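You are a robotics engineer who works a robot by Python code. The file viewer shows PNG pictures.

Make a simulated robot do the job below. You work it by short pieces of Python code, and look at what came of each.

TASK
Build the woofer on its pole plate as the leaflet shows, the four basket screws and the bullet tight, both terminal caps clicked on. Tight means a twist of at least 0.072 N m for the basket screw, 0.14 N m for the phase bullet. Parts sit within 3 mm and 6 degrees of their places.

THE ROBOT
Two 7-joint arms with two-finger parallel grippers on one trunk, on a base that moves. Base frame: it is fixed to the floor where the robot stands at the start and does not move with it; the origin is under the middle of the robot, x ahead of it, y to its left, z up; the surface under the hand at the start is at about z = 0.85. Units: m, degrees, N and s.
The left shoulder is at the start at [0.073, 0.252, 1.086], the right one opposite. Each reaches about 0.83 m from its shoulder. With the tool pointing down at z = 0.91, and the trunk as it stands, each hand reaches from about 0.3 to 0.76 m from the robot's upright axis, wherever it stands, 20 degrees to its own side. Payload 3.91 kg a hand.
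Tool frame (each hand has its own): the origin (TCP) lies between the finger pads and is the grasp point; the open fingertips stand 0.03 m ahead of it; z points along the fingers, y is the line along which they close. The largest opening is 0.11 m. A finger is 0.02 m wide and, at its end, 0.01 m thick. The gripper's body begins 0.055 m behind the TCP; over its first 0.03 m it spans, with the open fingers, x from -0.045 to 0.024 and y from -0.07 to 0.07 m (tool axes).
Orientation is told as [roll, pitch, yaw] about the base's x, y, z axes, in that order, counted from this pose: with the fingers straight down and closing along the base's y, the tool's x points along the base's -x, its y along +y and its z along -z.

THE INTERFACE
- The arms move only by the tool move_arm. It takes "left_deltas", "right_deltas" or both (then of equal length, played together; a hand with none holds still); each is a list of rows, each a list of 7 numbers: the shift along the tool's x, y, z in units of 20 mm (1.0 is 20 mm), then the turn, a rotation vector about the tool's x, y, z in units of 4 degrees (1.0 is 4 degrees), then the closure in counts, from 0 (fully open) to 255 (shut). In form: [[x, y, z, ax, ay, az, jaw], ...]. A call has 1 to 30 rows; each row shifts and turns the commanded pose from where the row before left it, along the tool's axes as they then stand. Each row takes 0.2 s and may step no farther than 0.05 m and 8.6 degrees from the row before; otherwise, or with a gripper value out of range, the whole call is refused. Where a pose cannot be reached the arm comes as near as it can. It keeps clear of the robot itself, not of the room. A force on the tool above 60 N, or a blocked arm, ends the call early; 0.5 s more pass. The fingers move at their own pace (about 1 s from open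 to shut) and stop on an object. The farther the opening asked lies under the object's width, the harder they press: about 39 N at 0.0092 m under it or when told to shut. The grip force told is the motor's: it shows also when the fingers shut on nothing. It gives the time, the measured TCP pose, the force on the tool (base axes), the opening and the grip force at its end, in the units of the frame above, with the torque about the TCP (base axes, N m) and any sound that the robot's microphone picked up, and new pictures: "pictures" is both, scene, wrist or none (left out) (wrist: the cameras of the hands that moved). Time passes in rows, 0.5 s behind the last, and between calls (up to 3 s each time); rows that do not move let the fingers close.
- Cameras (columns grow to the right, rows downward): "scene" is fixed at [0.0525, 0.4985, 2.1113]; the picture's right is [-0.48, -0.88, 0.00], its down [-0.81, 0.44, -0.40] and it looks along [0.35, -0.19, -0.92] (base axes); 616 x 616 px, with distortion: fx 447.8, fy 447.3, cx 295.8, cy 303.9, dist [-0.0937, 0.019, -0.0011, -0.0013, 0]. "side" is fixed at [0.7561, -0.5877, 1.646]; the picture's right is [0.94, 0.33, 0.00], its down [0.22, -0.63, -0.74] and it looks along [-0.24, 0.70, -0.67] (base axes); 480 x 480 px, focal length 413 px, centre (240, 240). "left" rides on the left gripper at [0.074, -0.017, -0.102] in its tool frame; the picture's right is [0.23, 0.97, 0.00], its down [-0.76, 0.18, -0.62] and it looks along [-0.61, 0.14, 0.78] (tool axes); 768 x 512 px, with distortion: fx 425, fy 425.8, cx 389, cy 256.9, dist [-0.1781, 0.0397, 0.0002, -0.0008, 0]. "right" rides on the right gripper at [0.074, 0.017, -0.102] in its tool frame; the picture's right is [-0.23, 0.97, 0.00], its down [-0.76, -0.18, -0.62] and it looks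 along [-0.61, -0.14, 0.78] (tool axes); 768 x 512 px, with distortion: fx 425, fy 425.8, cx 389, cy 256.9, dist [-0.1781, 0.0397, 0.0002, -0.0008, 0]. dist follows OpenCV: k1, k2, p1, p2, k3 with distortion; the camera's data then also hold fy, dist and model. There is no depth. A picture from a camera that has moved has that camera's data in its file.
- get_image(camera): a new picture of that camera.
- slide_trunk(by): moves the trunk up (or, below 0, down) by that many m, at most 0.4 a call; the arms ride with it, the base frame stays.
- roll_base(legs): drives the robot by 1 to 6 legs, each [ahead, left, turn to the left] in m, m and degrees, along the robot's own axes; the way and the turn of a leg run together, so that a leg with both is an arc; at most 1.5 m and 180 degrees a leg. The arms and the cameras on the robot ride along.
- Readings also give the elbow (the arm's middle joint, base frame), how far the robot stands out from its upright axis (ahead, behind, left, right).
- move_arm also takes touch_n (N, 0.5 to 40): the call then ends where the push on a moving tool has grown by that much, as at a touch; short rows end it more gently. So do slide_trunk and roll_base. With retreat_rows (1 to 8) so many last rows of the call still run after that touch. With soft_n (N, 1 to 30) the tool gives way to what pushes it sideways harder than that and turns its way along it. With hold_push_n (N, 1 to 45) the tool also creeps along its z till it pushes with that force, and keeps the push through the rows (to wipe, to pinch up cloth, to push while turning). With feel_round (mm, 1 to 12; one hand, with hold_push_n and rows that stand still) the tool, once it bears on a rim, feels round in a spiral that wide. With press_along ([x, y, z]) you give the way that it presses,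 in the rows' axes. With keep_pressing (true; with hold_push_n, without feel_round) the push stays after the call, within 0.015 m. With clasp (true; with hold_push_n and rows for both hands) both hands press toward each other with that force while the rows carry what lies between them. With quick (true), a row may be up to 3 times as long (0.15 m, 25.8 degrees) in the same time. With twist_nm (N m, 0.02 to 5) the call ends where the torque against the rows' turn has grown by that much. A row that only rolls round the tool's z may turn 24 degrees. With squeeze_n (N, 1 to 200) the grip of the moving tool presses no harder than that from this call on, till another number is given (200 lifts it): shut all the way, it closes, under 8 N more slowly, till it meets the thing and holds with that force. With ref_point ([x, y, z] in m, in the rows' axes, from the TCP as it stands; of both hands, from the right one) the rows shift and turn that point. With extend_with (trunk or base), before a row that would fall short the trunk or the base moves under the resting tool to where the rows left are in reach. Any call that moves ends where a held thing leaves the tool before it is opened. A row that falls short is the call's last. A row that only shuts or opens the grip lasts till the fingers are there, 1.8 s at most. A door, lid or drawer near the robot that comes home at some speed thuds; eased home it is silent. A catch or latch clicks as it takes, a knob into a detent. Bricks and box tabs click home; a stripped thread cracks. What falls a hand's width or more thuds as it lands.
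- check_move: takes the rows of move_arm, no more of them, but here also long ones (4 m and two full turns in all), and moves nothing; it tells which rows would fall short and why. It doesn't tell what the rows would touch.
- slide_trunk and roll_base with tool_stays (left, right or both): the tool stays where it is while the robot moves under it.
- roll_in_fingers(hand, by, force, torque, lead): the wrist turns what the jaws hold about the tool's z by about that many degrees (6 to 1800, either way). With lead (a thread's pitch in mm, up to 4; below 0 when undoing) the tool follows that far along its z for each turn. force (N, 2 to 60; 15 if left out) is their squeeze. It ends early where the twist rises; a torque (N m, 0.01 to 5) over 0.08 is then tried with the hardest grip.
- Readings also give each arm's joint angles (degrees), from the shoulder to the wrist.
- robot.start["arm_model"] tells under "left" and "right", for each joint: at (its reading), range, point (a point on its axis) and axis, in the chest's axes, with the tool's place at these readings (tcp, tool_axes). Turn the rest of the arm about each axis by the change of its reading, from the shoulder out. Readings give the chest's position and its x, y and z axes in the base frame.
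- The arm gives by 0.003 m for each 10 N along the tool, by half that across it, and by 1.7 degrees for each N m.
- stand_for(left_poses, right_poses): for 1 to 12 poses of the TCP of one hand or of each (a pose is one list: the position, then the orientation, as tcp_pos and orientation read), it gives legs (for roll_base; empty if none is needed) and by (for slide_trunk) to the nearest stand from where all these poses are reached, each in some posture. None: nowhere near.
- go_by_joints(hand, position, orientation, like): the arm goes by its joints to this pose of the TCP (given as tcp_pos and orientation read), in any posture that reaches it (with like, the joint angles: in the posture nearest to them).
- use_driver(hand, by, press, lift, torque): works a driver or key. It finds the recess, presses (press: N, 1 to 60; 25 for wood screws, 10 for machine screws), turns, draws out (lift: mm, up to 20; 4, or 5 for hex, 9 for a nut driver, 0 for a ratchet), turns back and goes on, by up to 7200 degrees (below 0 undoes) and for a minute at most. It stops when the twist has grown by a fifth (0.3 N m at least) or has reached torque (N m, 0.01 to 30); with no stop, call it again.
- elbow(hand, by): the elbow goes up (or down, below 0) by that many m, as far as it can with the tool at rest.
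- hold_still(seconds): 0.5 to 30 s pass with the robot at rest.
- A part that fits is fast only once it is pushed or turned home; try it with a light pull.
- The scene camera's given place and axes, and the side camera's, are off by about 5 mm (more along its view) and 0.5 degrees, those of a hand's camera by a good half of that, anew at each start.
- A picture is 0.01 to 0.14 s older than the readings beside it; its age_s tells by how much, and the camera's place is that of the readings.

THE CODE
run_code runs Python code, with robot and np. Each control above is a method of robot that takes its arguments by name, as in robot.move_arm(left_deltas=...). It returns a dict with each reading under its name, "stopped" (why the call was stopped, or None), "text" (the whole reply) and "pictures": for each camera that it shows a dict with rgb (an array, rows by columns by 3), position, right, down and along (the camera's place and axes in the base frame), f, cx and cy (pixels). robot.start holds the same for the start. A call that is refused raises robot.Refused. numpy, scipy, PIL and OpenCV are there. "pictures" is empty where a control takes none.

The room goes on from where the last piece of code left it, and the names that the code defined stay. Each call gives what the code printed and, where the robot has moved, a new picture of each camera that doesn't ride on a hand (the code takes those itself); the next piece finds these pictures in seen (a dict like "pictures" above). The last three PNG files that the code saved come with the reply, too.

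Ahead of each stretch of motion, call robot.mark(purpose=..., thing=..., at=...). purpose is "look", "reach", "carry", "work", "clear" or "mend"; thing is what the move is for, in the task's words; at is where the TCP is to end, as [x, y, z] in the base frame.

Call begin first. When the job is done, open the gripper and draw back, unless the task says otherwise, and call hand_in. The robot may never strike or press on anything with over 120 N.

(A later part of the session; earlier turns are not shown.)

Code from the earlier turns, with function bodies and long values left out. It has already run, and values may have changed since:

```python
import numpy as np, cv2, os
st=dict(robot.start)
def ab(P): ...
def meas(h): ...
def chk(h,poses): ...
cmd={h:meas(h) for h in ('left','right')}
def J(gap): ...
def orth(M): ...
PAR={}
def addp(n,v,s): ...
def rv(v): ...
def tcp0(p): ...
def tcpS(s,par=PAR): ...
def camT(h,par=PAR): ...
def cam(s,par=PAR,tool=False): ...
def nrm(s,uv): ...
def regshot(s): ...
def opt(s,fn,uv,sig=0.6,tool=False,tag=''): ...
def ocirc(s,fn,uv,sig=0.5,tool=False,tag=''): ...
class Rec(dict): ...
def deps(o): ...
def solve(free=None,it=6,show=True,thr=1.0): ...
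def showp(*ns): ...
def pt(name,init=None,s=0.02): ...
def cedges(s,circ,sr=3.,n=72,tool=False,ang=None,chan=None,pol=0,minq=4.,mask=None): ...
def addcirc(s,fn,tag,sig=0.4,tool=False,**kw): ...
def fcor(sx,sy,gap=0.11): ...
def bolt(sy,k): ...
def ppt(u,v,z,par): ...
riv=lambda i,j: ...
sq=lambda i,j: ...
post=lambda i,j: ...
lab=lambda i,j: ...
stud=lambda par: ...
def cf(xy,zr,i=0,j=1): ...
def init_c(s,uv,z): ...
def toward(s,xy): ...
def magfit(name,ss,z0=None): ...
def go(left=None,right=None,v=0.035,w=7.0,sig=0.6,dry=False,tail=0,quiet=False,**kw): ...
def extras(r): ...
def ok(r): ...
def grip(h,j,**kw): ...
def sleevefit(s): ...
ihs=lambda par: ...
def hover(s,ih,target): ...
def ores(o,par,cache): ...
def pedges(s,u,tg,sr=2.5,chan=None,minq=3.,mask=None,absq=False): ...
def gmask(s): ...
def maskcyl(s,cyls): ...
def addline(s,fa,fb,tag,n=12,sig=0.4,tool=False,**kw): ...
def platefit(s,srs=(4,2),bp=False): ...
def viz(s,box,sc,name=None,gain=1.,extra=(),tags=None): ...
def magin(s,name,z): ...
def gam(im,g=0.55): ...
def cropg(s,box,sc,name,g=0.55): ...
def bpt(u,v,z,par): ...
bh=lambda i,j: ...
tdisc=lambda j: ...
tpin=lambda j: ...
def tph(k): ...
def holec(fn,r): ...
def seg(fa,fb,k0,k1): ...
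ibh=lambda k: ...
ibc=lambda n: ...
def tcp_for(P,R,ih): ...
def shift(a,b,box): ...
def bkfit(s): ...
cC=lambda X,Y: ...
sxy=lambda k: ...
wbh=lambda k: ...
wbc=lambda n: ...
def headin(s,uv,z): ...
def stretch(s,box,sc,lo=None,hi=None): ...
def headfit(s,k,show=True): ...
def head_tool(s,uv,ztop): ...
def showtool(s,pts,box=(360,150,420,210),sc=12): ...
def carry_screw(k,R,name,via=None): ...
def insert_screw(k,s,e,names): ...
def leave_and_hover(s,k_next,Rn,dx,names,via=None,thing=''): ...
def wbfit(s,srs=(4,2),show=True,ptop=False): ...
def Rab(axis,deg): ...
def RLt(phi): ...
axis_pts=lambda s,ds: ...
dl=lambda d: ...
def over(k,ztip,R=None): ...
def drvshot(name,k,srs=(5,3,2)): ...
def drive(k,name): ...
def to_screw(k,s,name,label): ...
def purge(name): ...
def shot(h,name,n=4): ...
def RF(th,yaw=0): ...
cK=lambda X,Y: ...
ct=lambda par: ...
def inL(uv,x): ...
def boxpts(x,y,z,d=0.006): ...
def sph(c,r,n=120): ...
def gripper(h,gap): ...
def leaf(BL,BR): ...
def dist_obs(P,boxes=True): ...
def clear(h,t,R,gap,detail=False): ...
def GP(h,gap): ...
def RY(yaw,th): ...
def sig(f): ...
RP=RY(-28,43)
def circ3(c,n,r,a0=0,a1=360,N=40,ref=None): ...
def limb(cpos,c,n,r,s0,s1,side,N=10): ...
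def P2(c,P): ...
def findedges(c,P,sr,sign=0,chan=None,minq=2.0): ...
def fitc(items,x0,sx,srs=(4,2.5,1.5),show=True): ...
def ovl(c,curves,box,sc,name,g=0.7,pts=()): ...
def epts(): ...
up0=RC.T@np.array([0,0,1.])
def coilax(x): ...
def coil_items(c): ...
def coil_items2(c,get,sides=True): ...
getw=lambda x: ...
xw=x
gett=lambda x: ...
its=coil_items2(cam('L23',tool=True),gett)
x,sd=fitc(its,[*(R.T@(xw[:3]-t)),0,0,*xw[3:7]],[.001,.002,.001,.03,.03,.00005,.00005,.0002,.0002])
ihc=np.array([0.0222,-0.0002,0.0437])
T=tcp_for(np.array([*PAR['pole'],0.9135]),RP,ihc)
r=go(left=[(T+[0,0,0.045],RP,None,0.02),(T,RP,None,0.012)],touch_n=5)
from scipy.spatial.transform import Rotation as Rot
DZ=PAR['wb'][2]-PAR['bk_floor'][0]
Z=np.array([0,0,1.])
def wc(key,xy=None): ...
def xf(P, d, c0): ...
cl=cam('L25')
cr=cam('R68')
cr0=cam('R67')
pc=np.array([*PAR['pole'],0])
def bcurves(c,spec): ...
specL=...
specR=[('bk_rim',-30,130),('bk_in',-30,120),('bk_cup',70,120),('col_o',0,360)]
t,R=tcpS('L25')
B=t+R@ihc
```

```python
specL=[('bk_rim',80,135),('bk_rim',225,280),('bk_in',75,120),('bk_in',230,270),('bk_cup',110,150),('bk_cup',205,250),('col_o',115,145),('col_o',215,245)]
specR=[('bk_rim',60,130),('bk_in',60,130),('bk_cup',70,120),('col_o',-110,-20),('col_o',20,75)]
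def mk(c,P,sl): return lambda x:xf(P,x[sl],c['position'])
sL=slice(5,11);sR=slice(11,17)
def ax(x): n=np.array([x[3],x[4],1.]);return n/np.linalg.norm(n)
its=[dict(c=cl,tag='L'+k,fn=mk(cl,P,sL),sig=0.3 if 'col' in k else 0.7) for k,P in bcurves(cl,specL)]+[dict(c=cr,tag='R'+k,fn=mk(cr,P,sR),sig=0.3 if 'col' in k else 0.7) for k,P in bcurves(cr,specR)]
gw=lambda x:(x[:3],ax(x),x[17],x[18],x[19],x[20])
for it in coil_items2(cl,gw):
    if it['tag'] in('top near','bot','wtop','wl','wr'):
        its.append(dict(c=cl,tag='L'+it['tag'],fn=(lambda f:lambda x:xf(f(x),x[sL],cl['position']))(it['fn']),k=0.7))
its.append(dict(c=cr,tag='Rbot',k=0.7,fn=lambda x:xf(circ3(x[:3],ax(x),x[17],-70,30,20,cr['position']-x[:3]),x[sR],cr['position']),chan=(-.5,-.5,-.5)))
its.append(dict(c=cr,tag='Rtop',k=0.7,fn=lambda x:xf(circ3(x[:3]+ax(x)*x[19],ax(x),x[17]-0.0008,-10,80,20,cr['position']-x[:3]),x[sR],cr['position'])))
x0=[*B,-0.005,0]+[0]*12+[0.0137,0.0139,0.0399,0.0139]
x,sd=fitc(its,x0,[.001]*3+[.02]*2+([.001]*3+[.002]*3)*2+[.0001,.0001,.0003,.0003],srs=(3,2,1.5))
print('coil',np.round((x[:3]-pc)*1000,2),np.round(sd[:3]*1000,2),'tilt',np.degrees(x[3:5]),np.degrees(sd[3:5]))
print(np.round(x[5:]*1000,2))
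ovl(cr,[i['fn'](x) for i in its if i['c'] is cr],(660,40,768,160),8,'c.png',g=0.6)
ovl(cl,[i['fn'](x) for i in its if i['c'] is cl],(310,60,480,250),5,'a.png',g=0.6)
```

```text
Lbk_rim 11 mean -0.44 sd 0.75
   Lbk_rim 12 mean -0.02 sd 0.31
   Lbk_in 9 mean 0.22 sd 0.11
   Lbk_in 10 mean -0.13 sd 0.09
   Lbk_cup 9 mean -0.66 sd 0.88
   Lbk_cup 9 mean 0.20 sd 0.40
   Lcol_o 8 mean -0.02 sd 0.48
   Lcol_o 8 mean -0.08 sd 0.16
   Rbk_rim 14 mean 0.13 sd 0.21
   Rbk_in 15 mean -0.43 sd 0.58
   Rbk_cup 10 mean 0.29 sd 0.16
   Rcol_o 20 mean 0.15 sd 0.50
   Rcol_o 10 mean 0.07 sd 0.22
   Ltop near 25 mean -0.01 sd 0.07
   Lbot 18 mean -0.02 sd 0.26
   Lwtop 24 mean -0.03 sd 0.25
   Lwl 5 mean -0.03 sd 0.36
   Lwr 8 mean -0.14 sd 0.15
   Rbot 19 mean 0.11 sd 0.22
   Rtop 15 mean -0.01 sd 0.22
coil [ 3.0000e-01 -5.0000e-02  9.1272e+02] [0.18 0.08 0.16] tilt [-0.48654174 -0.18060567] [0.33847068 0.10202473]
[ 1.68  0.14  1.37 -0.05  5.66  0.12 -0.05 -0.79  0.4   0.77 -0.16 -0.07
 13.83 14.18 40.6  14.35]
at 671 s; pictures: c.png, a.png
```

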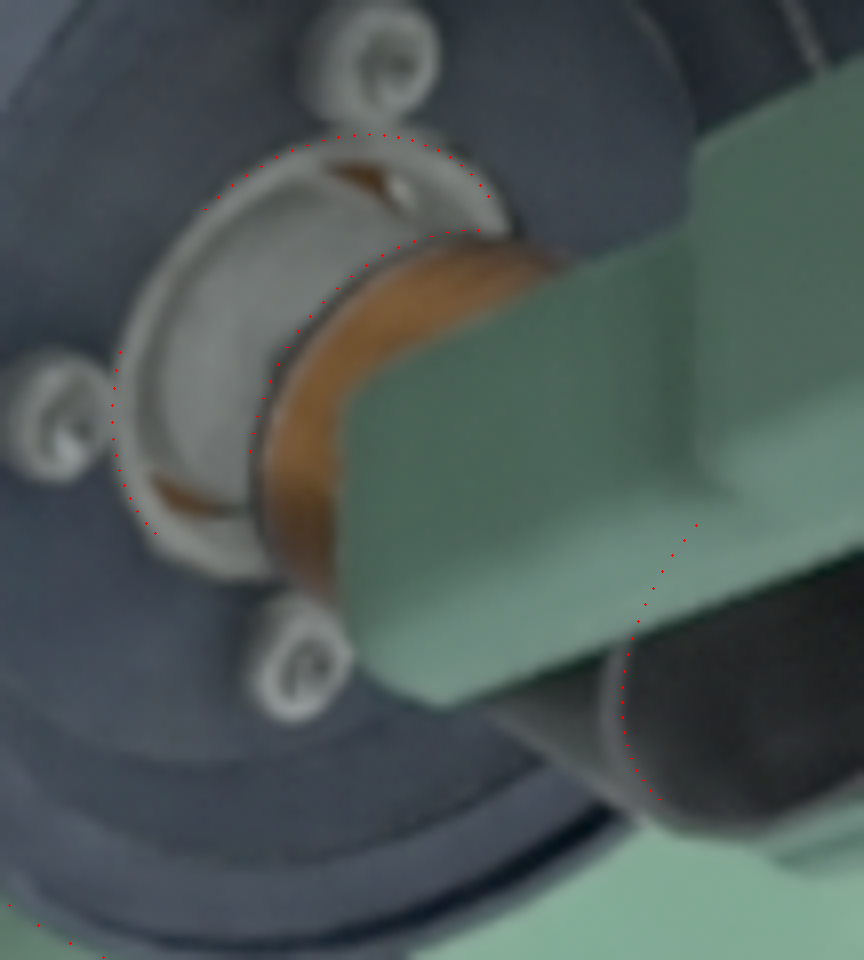

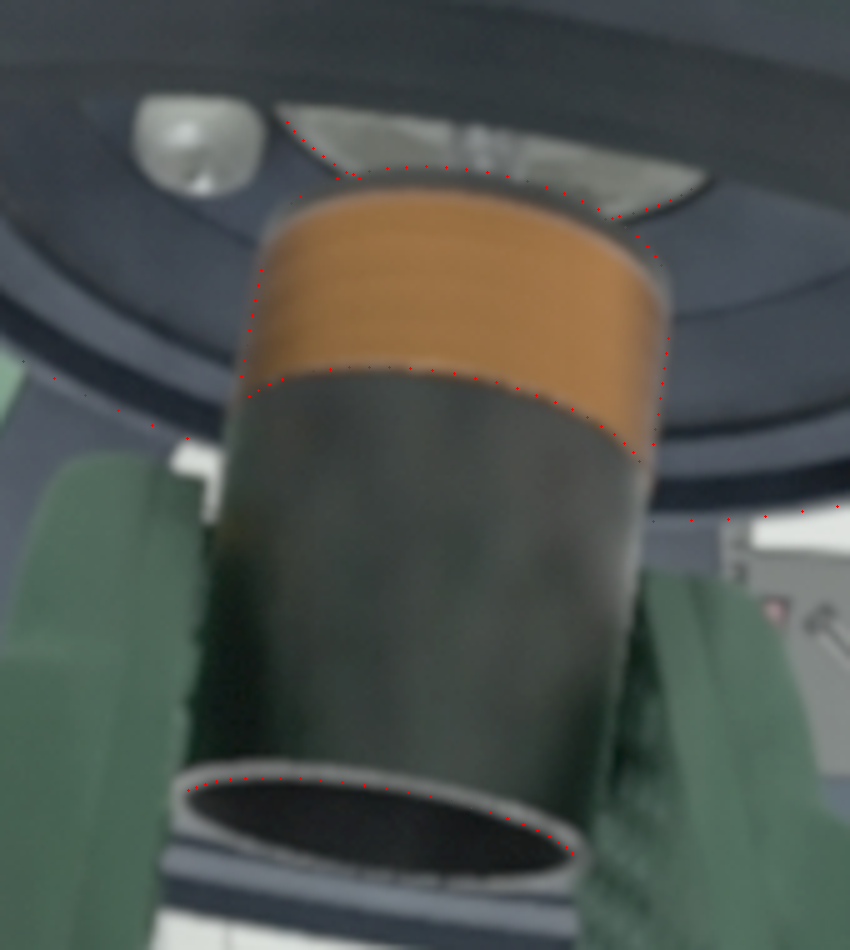

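```python
p0,R0=cmd['left']
p1=p0+[-0.0003,0,-0.010]; p2=p0+[-0.0003,0,-0.029]
robot.mark(purpose='carry',thing='voice coil',at=(p0+[0,0,-0.0262]).tolist())
r=go(left=[(p1,R0,None,0.005),(p2,R0,None,0.002)],touch_n=3)
print(r['stopped']); print(meas('left')[0]-np.array([0.6394,0.0697,0.9612]))
shot('left','L26',4); regshot('L26')
shot('right','R69',4); regshot('R69')
cropg('L26',(130,0,670,300),2,'a.png',g=0.6)
cropg('R69',(580,0,768,200),5,'b.png',g=0.6)
```

```text
STOPPED: stopped in row 14 (left hand): the force on the tool changed by as much as was asked; the commanded pose now lies on the row's line, as far along as the tool got 
TEXT: ["stopped in row 14 (left hand): the force on the tool changed by as much as was asked; the commanded pose now lies on the row's line, as far along as the tool got"]
left ab [ 0.6253 -0.1491] [0.639, 0.0704, 0.9339] [0.0, -43.4, -8.2] F [0.2, -1.1, 0.7] T [0.0, -0.03, 0.01] gap 0.0278 grip 11.0 err [0. 0. 0.] q [60.6, 15.5, -60.5, 102.1, 20.8, -74.3, 38.7]
stopped in row 14 (left hand): the force on the tool changed by as much as was asked; the commanded pose now lies on the row's line, as far along as the tool got
[-0.0004  0.0007 -0.0273]
at 674 s; pictures: scene, side, a.png, b.png
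```

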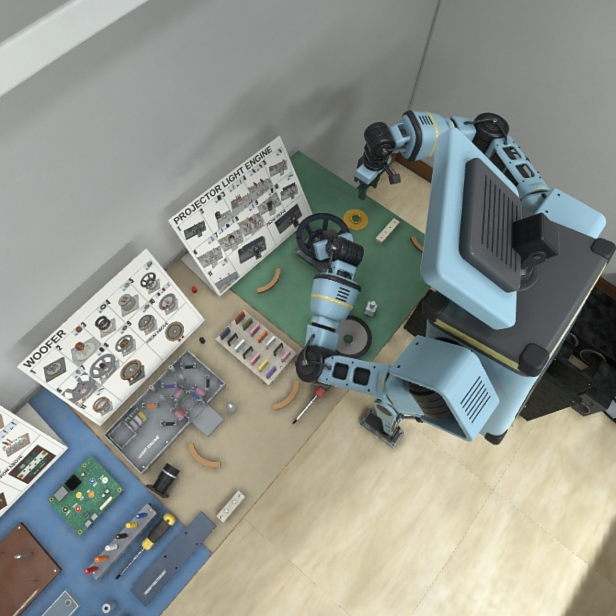

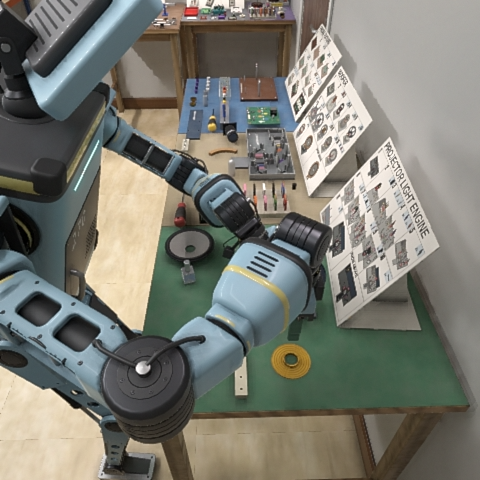

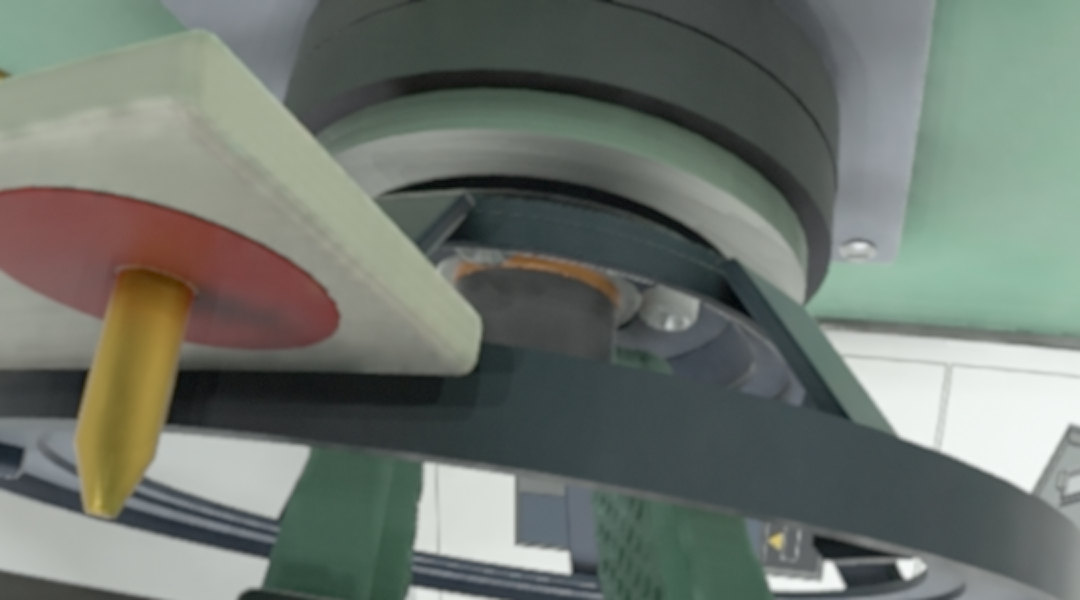

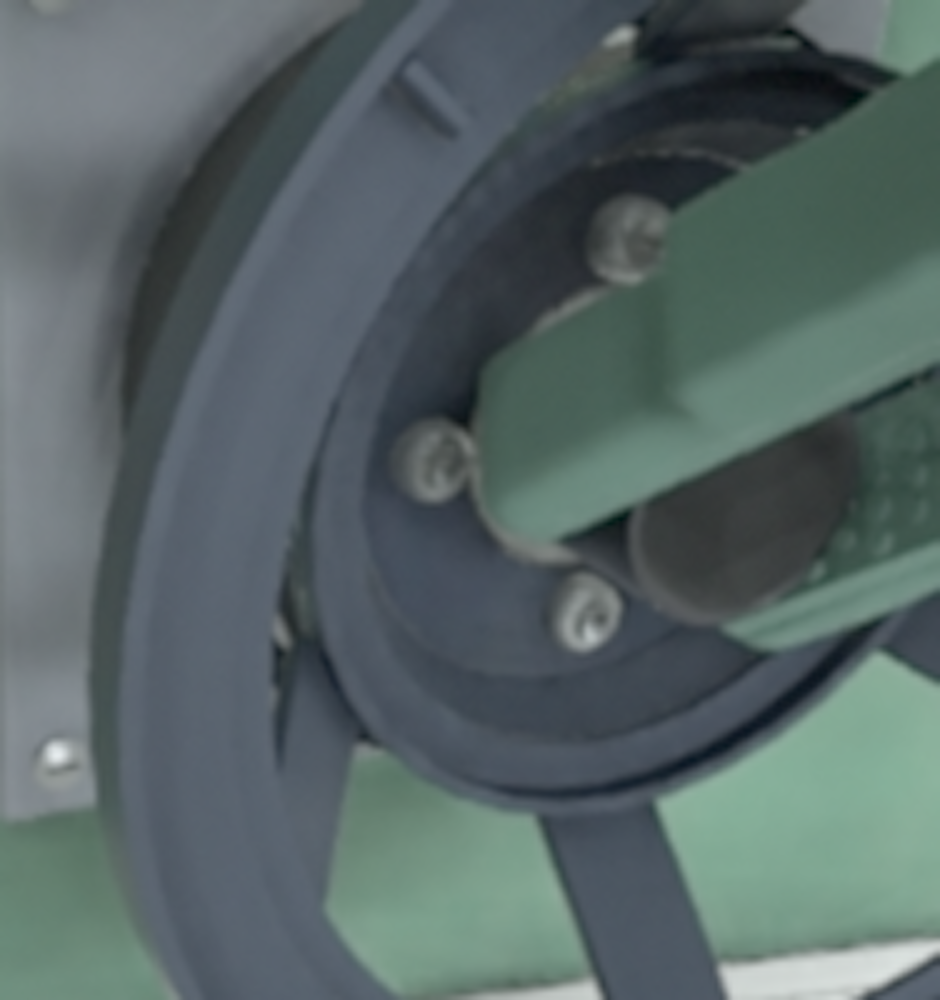

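```python
p0,R0=cmd['left']
cone=np.array([*PAR['cone'],0])
out1=p0-R0[:,2]*0.035+[0,0,0.012]; out2=p0-R0[:,2]*0.07+[0,0,0.04]
for psi in (-90,-70,-45,-110):
    Rc=RY(psi,0); Tp=cone+Rc[:,1]*0.059+Z*0.904
    Tq=pc+RY(-10,0)[:,1]*0.059+Z*0.972
    print(psi,ab(Tp),chk('left',[(out2,R0),(Tp+Z*0.07,Rc),(Tp,Rc),(Tp+Z*0.09,Rc),(Tq+Z*0.05,RY(-10,0)),(Tq,RY(-10,0))]))
# spider measure from R67
cs=cam('R67')
sp0=np.array([*PAR['spider'],0])
ovl(cs,[circ3(sp0+Z*0.8517,Z,0.04225,N=60),circ3(sp0+Z*0.858,Z,0.0145),circ3(sp0+Z*0.858,Z,0.0175)],(340,15,490,165),6,'a.png',g=1)
```

```text
-90 [0.443 0.023] every row is in reach
-70 [0.4394 0.0432] every row is in reach
-45 [0.4257 0.0647] every row is in reach
-110 [0.4394 0.0029] every row is in reach
at 674 s; pictures: scene, side, a.png
```

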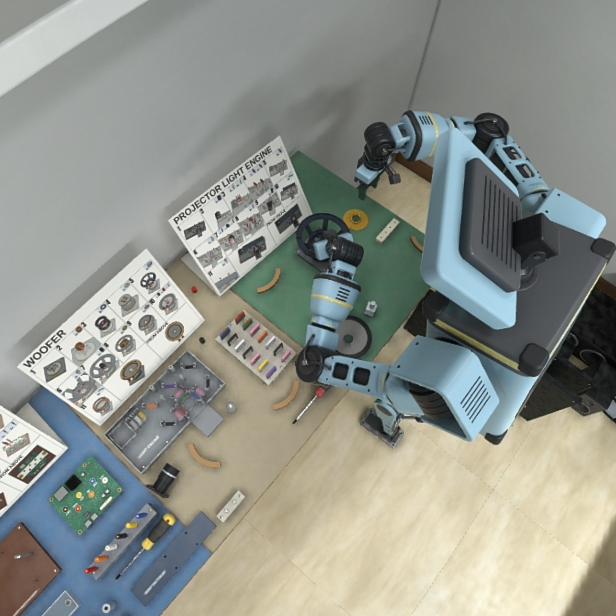

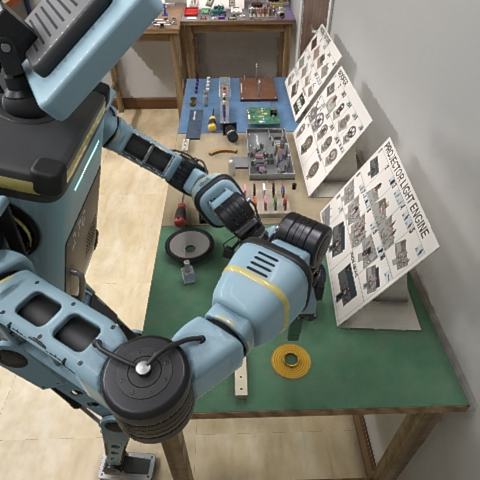

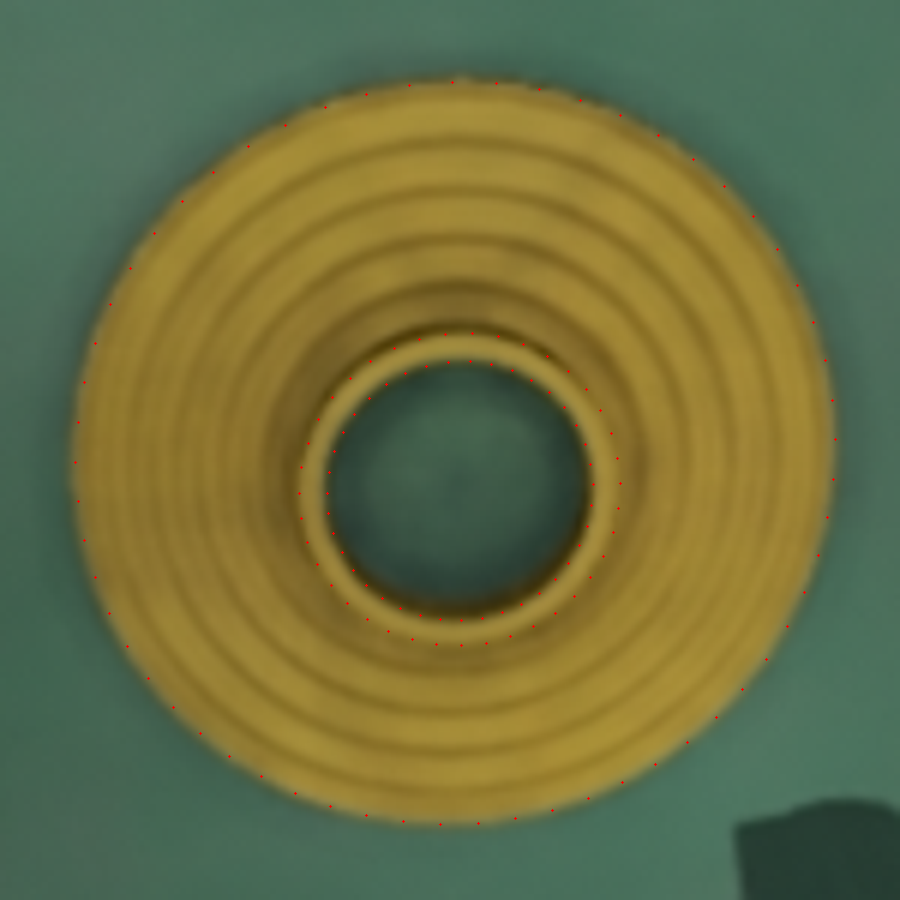

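```python
robot.mark(purpose='clear',thing='voice coil',at=out2.tolist())
r=grip('left',J(0.038))
RCo=RY(-70,0); Tp=cone+RCo[:,1]*0.059+Z*0.904
RS=RY(0,0); Ts=sp0+Z*0.884
robot.mark(purpose='reach',thing='spider',at=Ts.tolist())
WL=[(out1,R0,None,0.012),(out2,R0,None,0.025),(Tp+Z*0.10,RCo,J(0.024),0.035),(Tp+Z*0.055,RCo,J(0.024),0.025)]
WR=[(Ts+Z*0.06,RS,J(0.048),0.015),(Ts+Z*0.022,RS,J(0.048),0.008)]
r=go(left=WL,right=WR); print(r['stopped'])
shot('left','L27',4); regshot('L27')
shot('right','R70',4); regshot('R70')
cropg('L27',(0,0,768,512),1.5,'a.png',g=0.7)
cropg('R70',(230,60,560,340),3,'b.png',g=0.9)
```

```text
left ab [ 0.6253 -0.1492] [0.639, 0.0703, 0.9339] [0.0, -43.4, -8.2] F [-0.4, -0.9, 0.2] T [-0.03, -0.03, 0.02] gap 0.0375 grip 0.0 err [ 0.  -0.1  0. ] q [60.6, 15.5, -60.5, 102.1, 20.7, -74.3, 38.8]
left ab [0.4374 0.0446] [0.3968, 0.1894, 0.9602] [-0.2, 0.2, -50.5] F [-0.3, 0.1, 0.3] T [-0.01, -0.01, 0.06] gap 0.0246 grip 0.0 err [-2.3  0.6  1.2] q [78.2, 47.1, -72.6, 131.5, 73.3, -99.6, 9.8]
right ab [ 0.629  -0.3256] [0.7019, -0.0945, 0.9051] [0.2, 0.3, 20.0] F [-0.9, -1.2, -0.6] T [0.0, 0.01, -0.02] gap 0.0488 grip 0.1 err [-0.6  0.7 -0.9] q [91.4, 33.5, -88.4, 85.1, -101.7, 82.4, -128.0]
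None
at 679 s; pictures: scene, side, a.png, b.png
```

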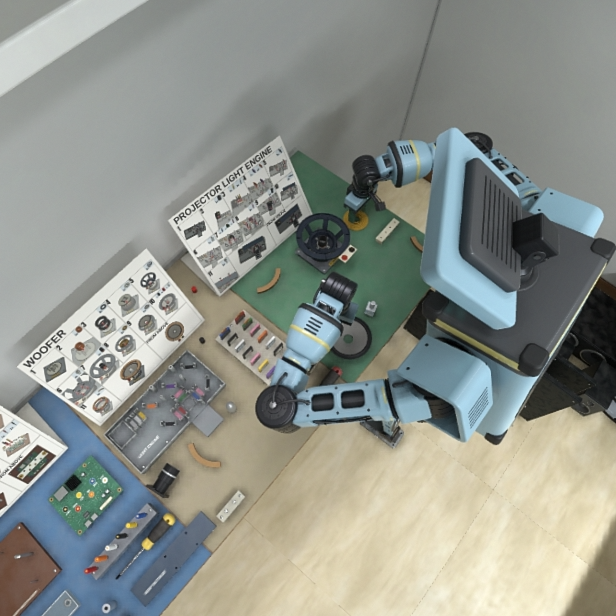

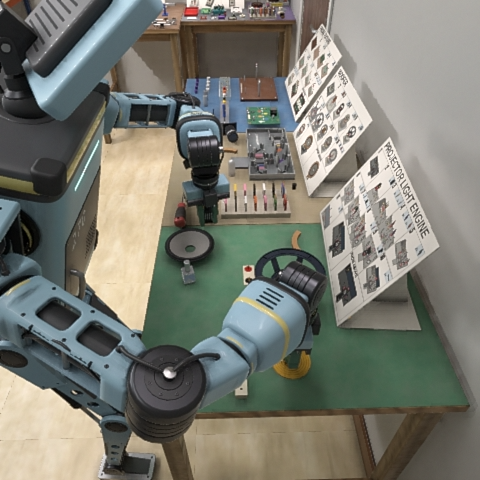

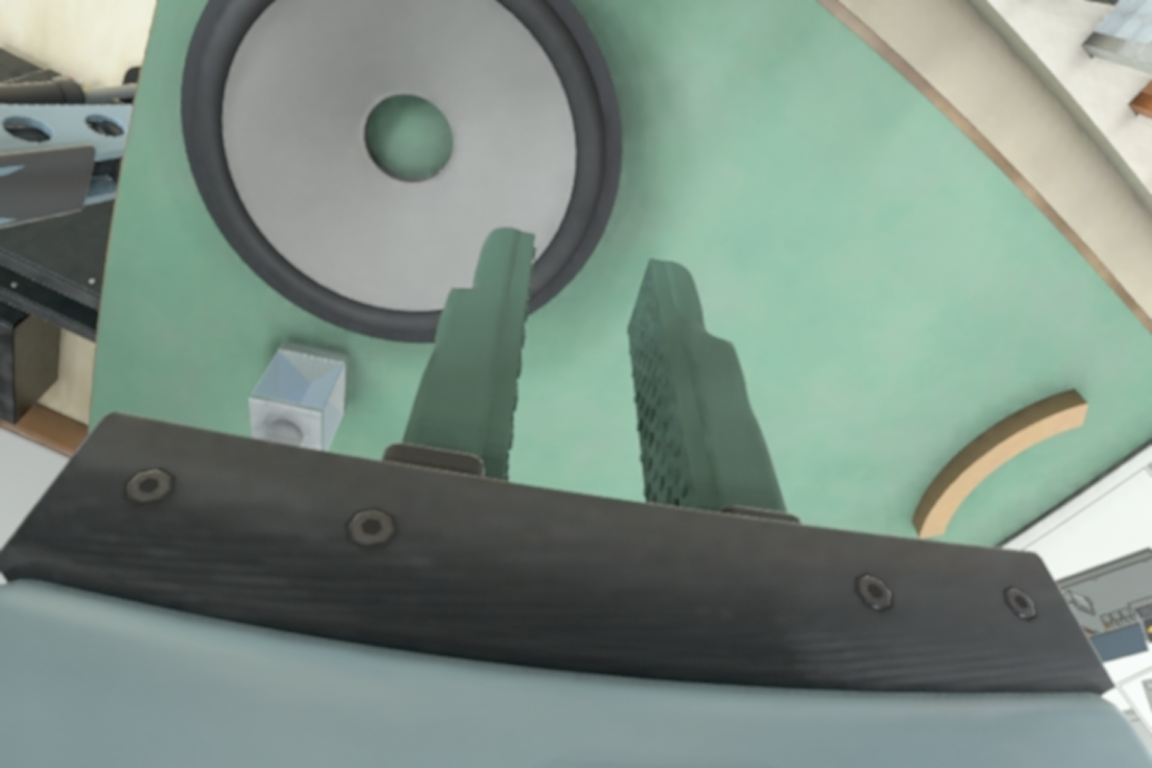

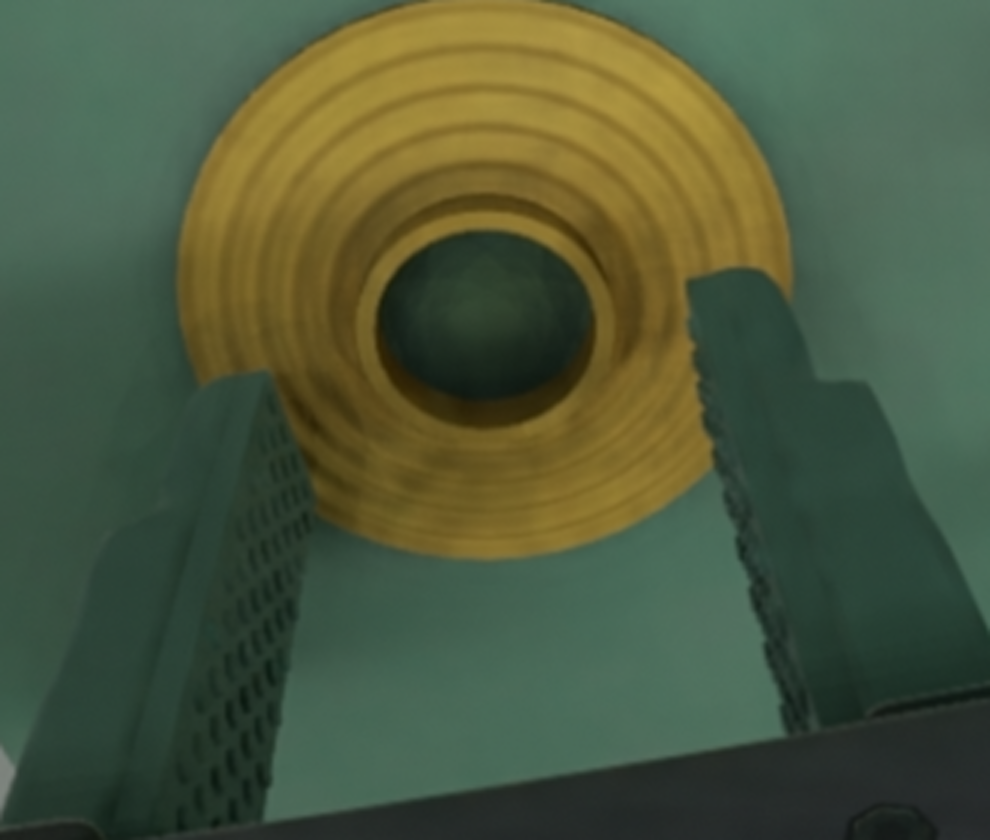

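```python
c1_=cam('R67');c2_=cam('R70')
def sp_items(c,off,full):
    cpos=c['position']
    C=lambda x,z:np.array([x[0],x[1],z])+off(x)
    ref=cpos-sp0
    L=[dict(c=c,tag='outer near',fn=lambda x:circ3(C(x,0.8493),Z,x[3],-70,70,30,ref),chan=(1,0.3,-1)),
       dict(c=c,tag='outer far',fn=lambda x:circ3(C(x,x[2]),Z,x[3],*( (110,250) if full else (150,215)),30,ref),chan=(1,0.3,-1)),
       dict(c=c,tag='hole near',fn=lambda x:circ3(C(x,x[4]),Z,x[5],-70,70,20,ref),chan=(1,0.5,-.5)),
       dict(c=c,tag='col near',fn=lambda x:circ3(C(x,x[4]),Z,x[6],-50,50,20,ref),chan=(.6,0.6,0),k=0.5)]
    if not full:
        L+=[dict(c=c,tag='hole far',fn=lambda x:circ3(C(x,x[4]),Z,x[5],120,240,20,ref),chan=(.6,0.6,0),k=0.6),
            dict(c=c,tag='hole farlow',fn=lambda x:circ3(C(x,x[7]),Z,x[5],135,225,20,ref),chan=(1,-.3,-1),k=0.7),
            dict(c=c,tag='col base',fn=lambda x:circ3(C(x,x[8]),Z,x[6],-40,40,20,ref),chan=(.6,0.6,0),k=0.5)]
    return L
its=sp_items(c1_,lambda x:x[9:12],True)+sp_items(c2_,lambda x:0,False)
x,sd=fitc(its,[*PAR['spider'],0.8515,0.0425,0.858,0.0147,0.0172,0.8493,0.852,0,0,0],[.002,.002,.001,.001,.002,.001,.001,.001,.002,.001,.001,.001])
print(np.round(x*1000,2),np.round(sd*1000,2)); xs=x
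t,R=tcpS('R70'); print(R.T@(np.array([x[0],x[1],x[4]])-t), t, cmd['right'][0])
ovl(c2_,[i['fn'](x) for i in its if i['c'] is c2_],(280,50,510,260),4,'a.png',g=0.9)
```

```text
outer near 30 mean 0.04 sd 0.10
   outer far 30 mean -0.01 sd 0.06
   hole near 20 mean -0.04 sd 0.04
   col near 20 mean -0.04 sd 0.11
   outer near 30 mean -0.02 sd 0.10
   outer far 30 mean 0.00 sd 0.08
   hole near 20 mean 0.02 sd 0.06
   col near 20 mean 0.02 sd 0.10
   hole far 20 mean 0.00 sd 0.06
   hole farlow 20 mean -0.00 sd 0.14
   col base 20 mean -0.00 sd 0.08
[ 7.0350e+02 -9.4770e+01  8.4971e+02  4.2570e+01  8.5632e+02  1.4830e+01
  1.7310e+01  8.4841e+02  8.4995e+02 -6.3000e-01 -5.7000e-01  4.6000e-01] [0.12 0.03 0.31 0.1  0.26 0.03 0.05 0.28 0.31 0.08 0.07 0.38]
[-0.00143308 -0.00078541  0.04927387] [ 0.70222144 -0.09455429  0.90560002] [ 0.70249426 -0.09522234  0.906     ]
at 679 s; pictures: a.png
```

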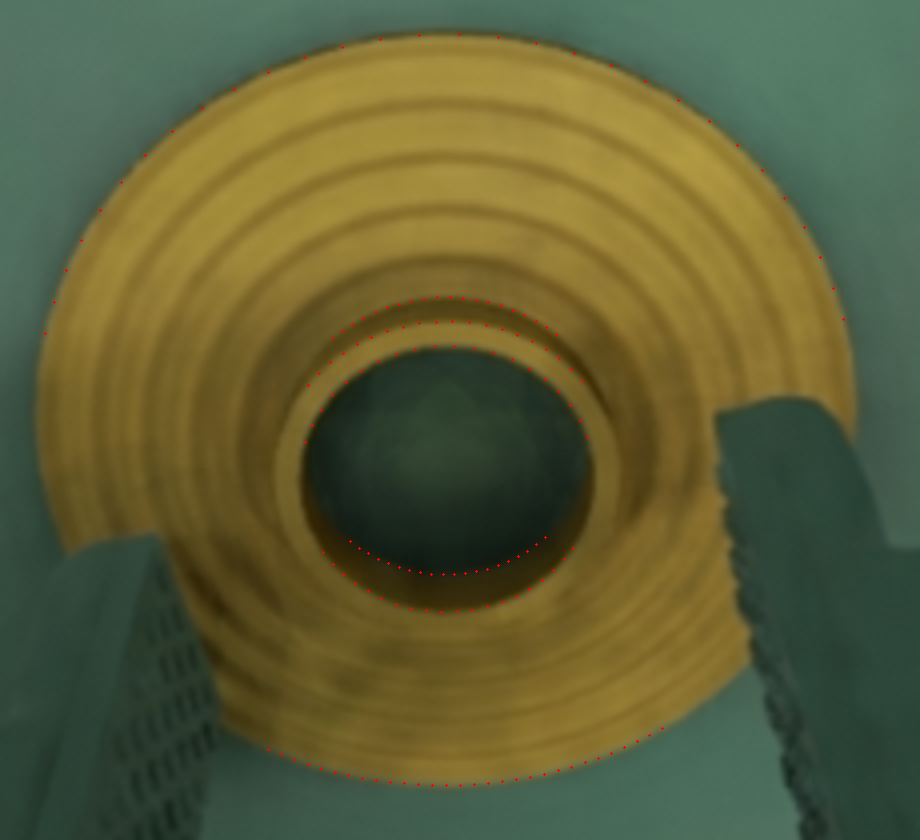

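```python
t,R=tcpS('R70'); p0r,_=cmd['right']
d=np.array([xs[0],xs[1],xs[4]-0.0043+0.0298])-t; print(d)
r=go(right=[(p0r+d*[1,1,0.5],RS,J(0.044),0.008),(p0r+d,RS,J(0.044),0.004)],touch_n=3); print(r['stopped'])
shot('right','R71',4); regshot('R71')
c=cam('R71'); its=sp_items(c,lambda x:0,False)
its=[i for i in its if i['tag']!='outer far']
x,sd=fitc(its,xs,[.002,.002,1e-6,1e-6,1e-6,1e-6,1e-6,1e-6,1e-6,1e-6,1e-6,1e-6],show=False)
t,R=tcpS('R71'); print(R.T@(np.array([x[0],x[1],x[4]])-t))
ovl(c,[i['fn'](x) for i in its],(260,80,530,320),4,'a.png',g=0.8)
```

```text
[ 0.00128339 -0.00021982 -0.02378377]
STOPPED: stopped in row 8 (right hand): the force on the tool changed by as much as was asked; the commanded pose now lies on the row's line, as far along as the tool got 
TEXT: ["stopped in row 8 (right hand): the force on the tool changed by as much as was asked; the commanded pose now lies on the row's line, as far along as the tool got"]
right ab [ 0.6304 -0.3264] [0.7035, -0.0948, 0.8825] [-0.1, 0.2, 20.0] F [-0.9, -0.4, 0.2] T [0.02, -0.01, -0.03] gap 0.0446 grip 0.0 err [0. 0. 0.] q [89.4, 32.5, -89.2, 82.9, -103.4, 80.1, -128.8]
stopped in row 8 (right hand): the force on the tool changed by as much as was asked; the commanded pose now lies on the row's line, as far along as the tool got
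[0.00015611 0.00035086 0.02639485]
at 682 s; pictures: scene, side, a.png
```

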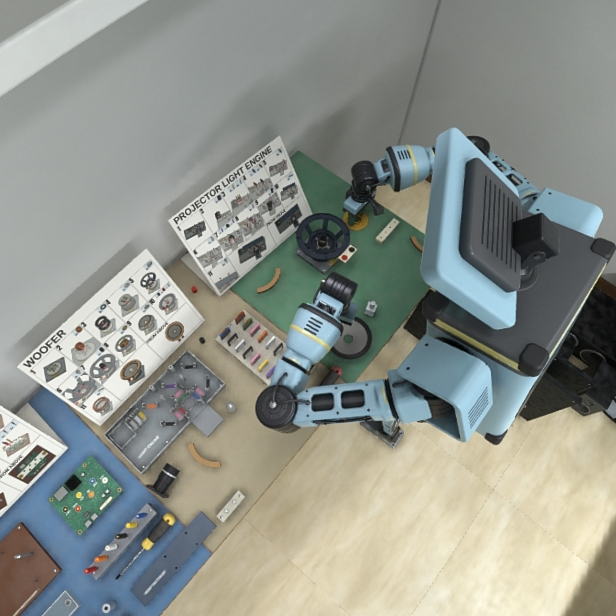

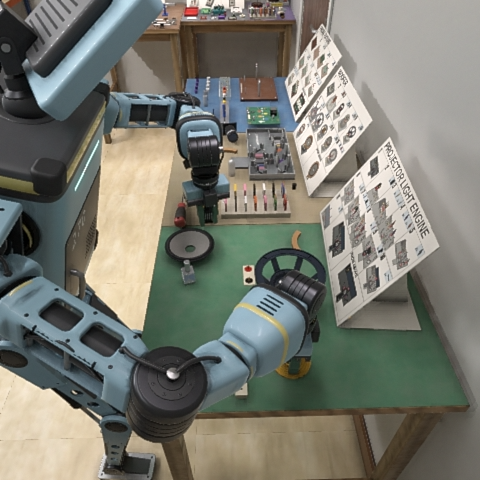

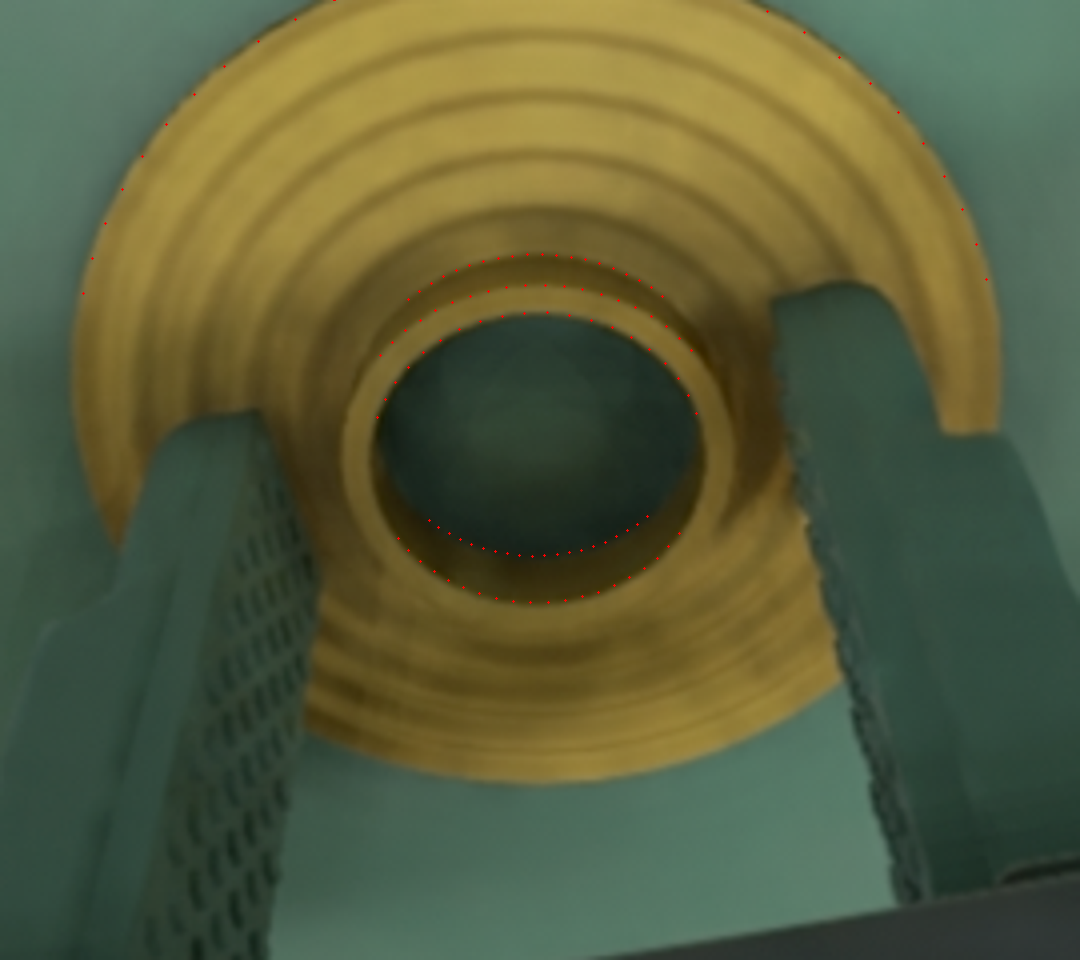

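```python
r=grip('right',255,squeeze_n=15)
p0r,_=cmd['right']
Th=pc+Z*0.968
if 0.03<st['right_finger_gap']<0.037:
    robot.mark(purpose='carry',thing='spider',at=(pc+Z*0.9433).tolist())
    W=[(p0r+Z*0.02,RS,None,0.008),(p0r+Z*0.10,RS,None,0.025),(0.65*p0r*[1,1,0]+0.35*pc+Z*1.01,RS,None,0.03),(pc+Z*1.005,RS,None,0.025),(Th,RS,None,0.012)]
    r=go(right=W); print(r['stopped'])
    shot('right','R72',4); regshot('R72')
    cropg('R72',(130,0,650,360),2,'a.png',g=0.7)
```

```text
right ab [ 0.6303 -0.3264] [0.7034, -0.0948, 0.8827] [-0.2, 0.2, 20.0] F [0.1, -0.9, -1.2] T [0.01, 0.02, 0.02] gap 0.0338 grip 14.1 err [-0.1  0.   0.2] q [89.5, 32.5, -89.2, 82.9, -103.4, 80.2, -128.7]
right ab [ 0.6376 -0.1565] [0.653, 0.0676, 0.9677] [0.2, -0.4, 19.4] F [0.5, 0.1, 0.6] T [0.04, 0.01, 0.02] gap 0.0338 grip 14.0 err [ 0.4 -0.1 -0.3] q [97.4, 9.2, -86.5, 71.0, -99.4, 88.6, -118.1]
None
at 687 s; pictures: scene, side, a.png
```

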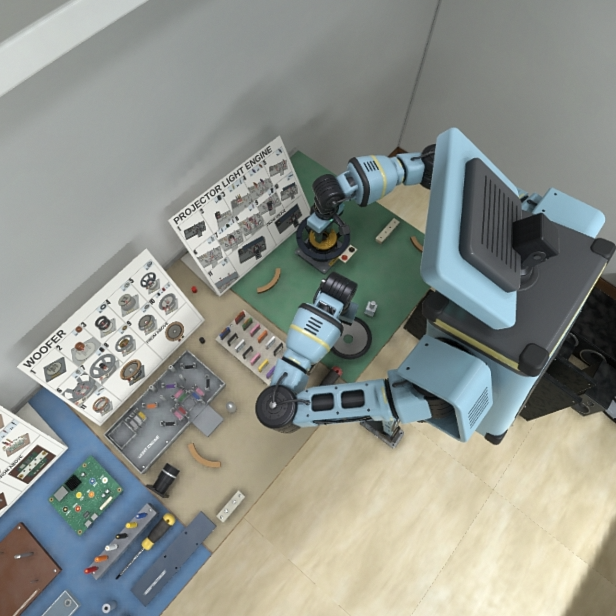

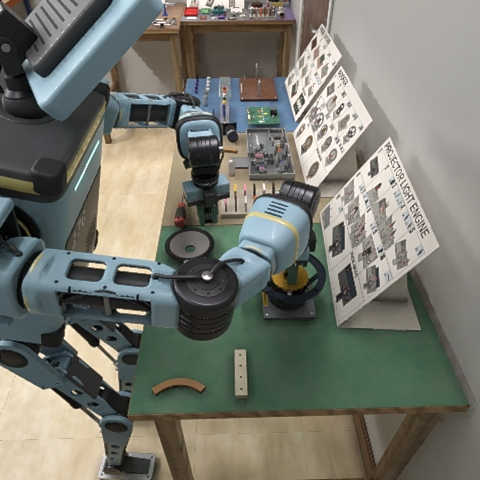

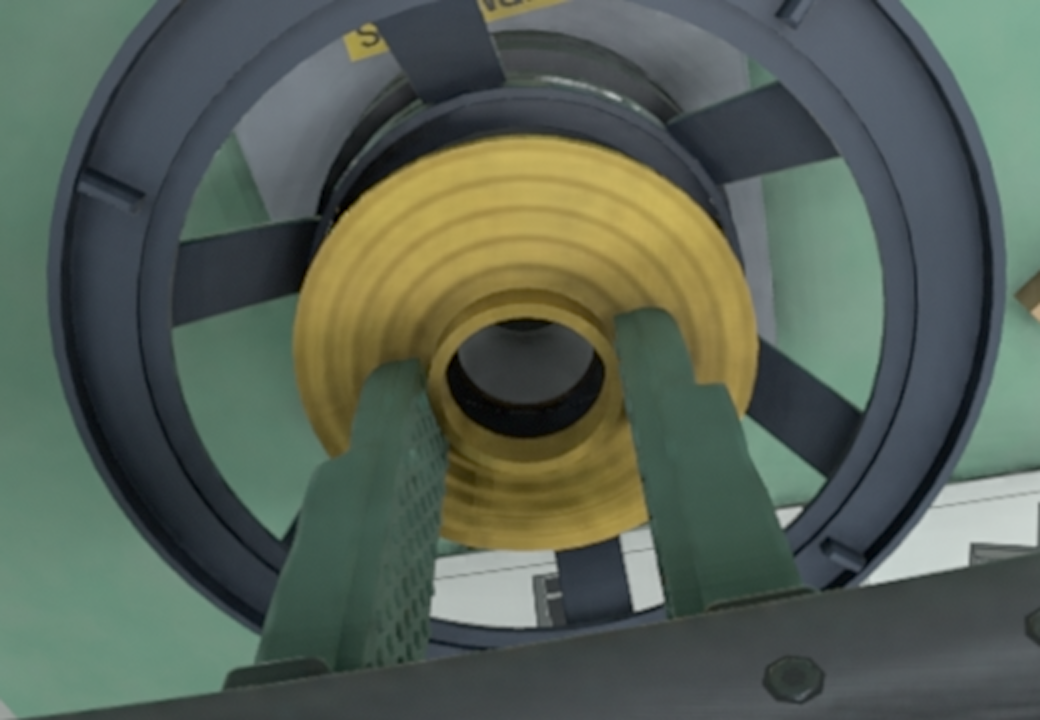

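```python
c=cam('R72'); t,R=tcpS('R72'); cpos=c['position']
def basket_items(c,spec,sl,sig=0.5):
    return [dict(c=c,tag=k,fn=(lambda P:lambda x:P+x[sl])(P),sig=sig) for k,P in bcurves(c,spec)]
spec=[('bk_rim',50,135),('bk_rim',-135,-55),('bk_in',15,50),('bk_in',85,108),('bk_in',-50,-15),('bk_in',-125,-80),('bk_step',50,130),('bk_step',-130,-50)]
its=basket_items(c,spec,slice(0,3))
xb,sd=fitc(its,[0,0,0],[.002]*3); print('basket shift',xb*1000,sd*1000)
cur=[i['fn'](xb) for i in its]
def spin(c):
    ref=c['position']-t
    n=lambda x:np.array([x[3],x[4],1.])
    C=lambda x,h:x[:3]+n(x)*h
    return [dict(c=c,tag='outer near',fn=lambda x:circ3(C(x,0.0009),n(x),xs[3],-85,85,30,ref),chan=(1,0.3,-1)),
       dict(c=c,tag='outer far',fn=lambda x:circ3(C(x,0.0013),n(x),xs[3],155,205,20,ref),chan=(1,0.3,-1)),
       dict(c=c,tag='hole near',fn=lambda x:circ3(C(x,0.0079),n(x),xs[5],-70,70,20,ref),chan=(1,0.5,-.5)),
       dict(c=c,tag='col near',fn=lambda x:circ3(C(x,0.0079),n(x),xs[6],-50,50,20,ref),chan=(.6,0.6,0),k=0.5),
       dict(c=c,tag='hole far',fn=lambda x:circ3(C(x,0.0079),n(x),xs[5],120,240,20,ref),chan=(.6,0.6,0),k=0.6),
       dict(c=c,tag='hole farlow',fn=lambda x:circ3(C(x,0),n(x),xs[5],135,225,20,ref),chan=(1,.3,-1),k=0.7)]
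its=spin(c)
x,sd=fitc(its,[*(t+R@[0,0,0.0343]),0,0],[.002]*3+[.03]*2); print(x[:3],np.degrees(x[3:]),sd*1000)
cur+=[i['fn'](x) for i in its]
print('spider - pole',(x[:3]-(pc+xb))*1000, 'in tool',R.T@(x[:3]-t))
xsp=x
cur.append(circ3(pc+xb+Z*0.9262,Z,0.0138,120,240,20,cpos-pc))
ovl(c,cur,(130,0,650,360),2,'a.png'); ovl(c,cur,(335,130,450,245),8,'b.png',g=0.45)
```

```text
bk_rim 20 mean 0.24 sd 0.13
   bk_rim 18 mean 0.36 sd 0.38
   bk_in 8 mean 0.20 sd 0.19
   bk_in 0 
   bk_in 7 mean -0.27 sd 0.43
   bk_in 4 mean 0.12 sd 0.08
   bk_step 19 mean -0.42 sd 0.11
   bk_step 19 mean -0.37 sd 0.08
basket shift [-0.64006162 -0.13178209  0.17671199] [0.042836   0.02968254 0.05563388]
   outer near 30 mean 0.04 sd 0.37
   outer far 20 mean 0.08 sd 0.40
   hole near 20 mean -0.13 sd 0.16
   col near 20 mean -0.03 sd 0.08
   hole far 19 mean 0.16 sd 0.14
   hole farlow 20 mean -0.24 sd 0.09
[0.65327517 0.06741917 0.93474729] [-0.04007186 -0.49472927] [0.06127497 0.03223144 0.10868631 1.85765591 3.1309107 ]
spider - pole [ 1.26615440e+00 -1.45287723e-01  9.34570578e+02] in tool [ 7.90139345e-04 -4.31103676e-05  3.30013780e-02]
at 687 s; pictures: a.png, b.png
```

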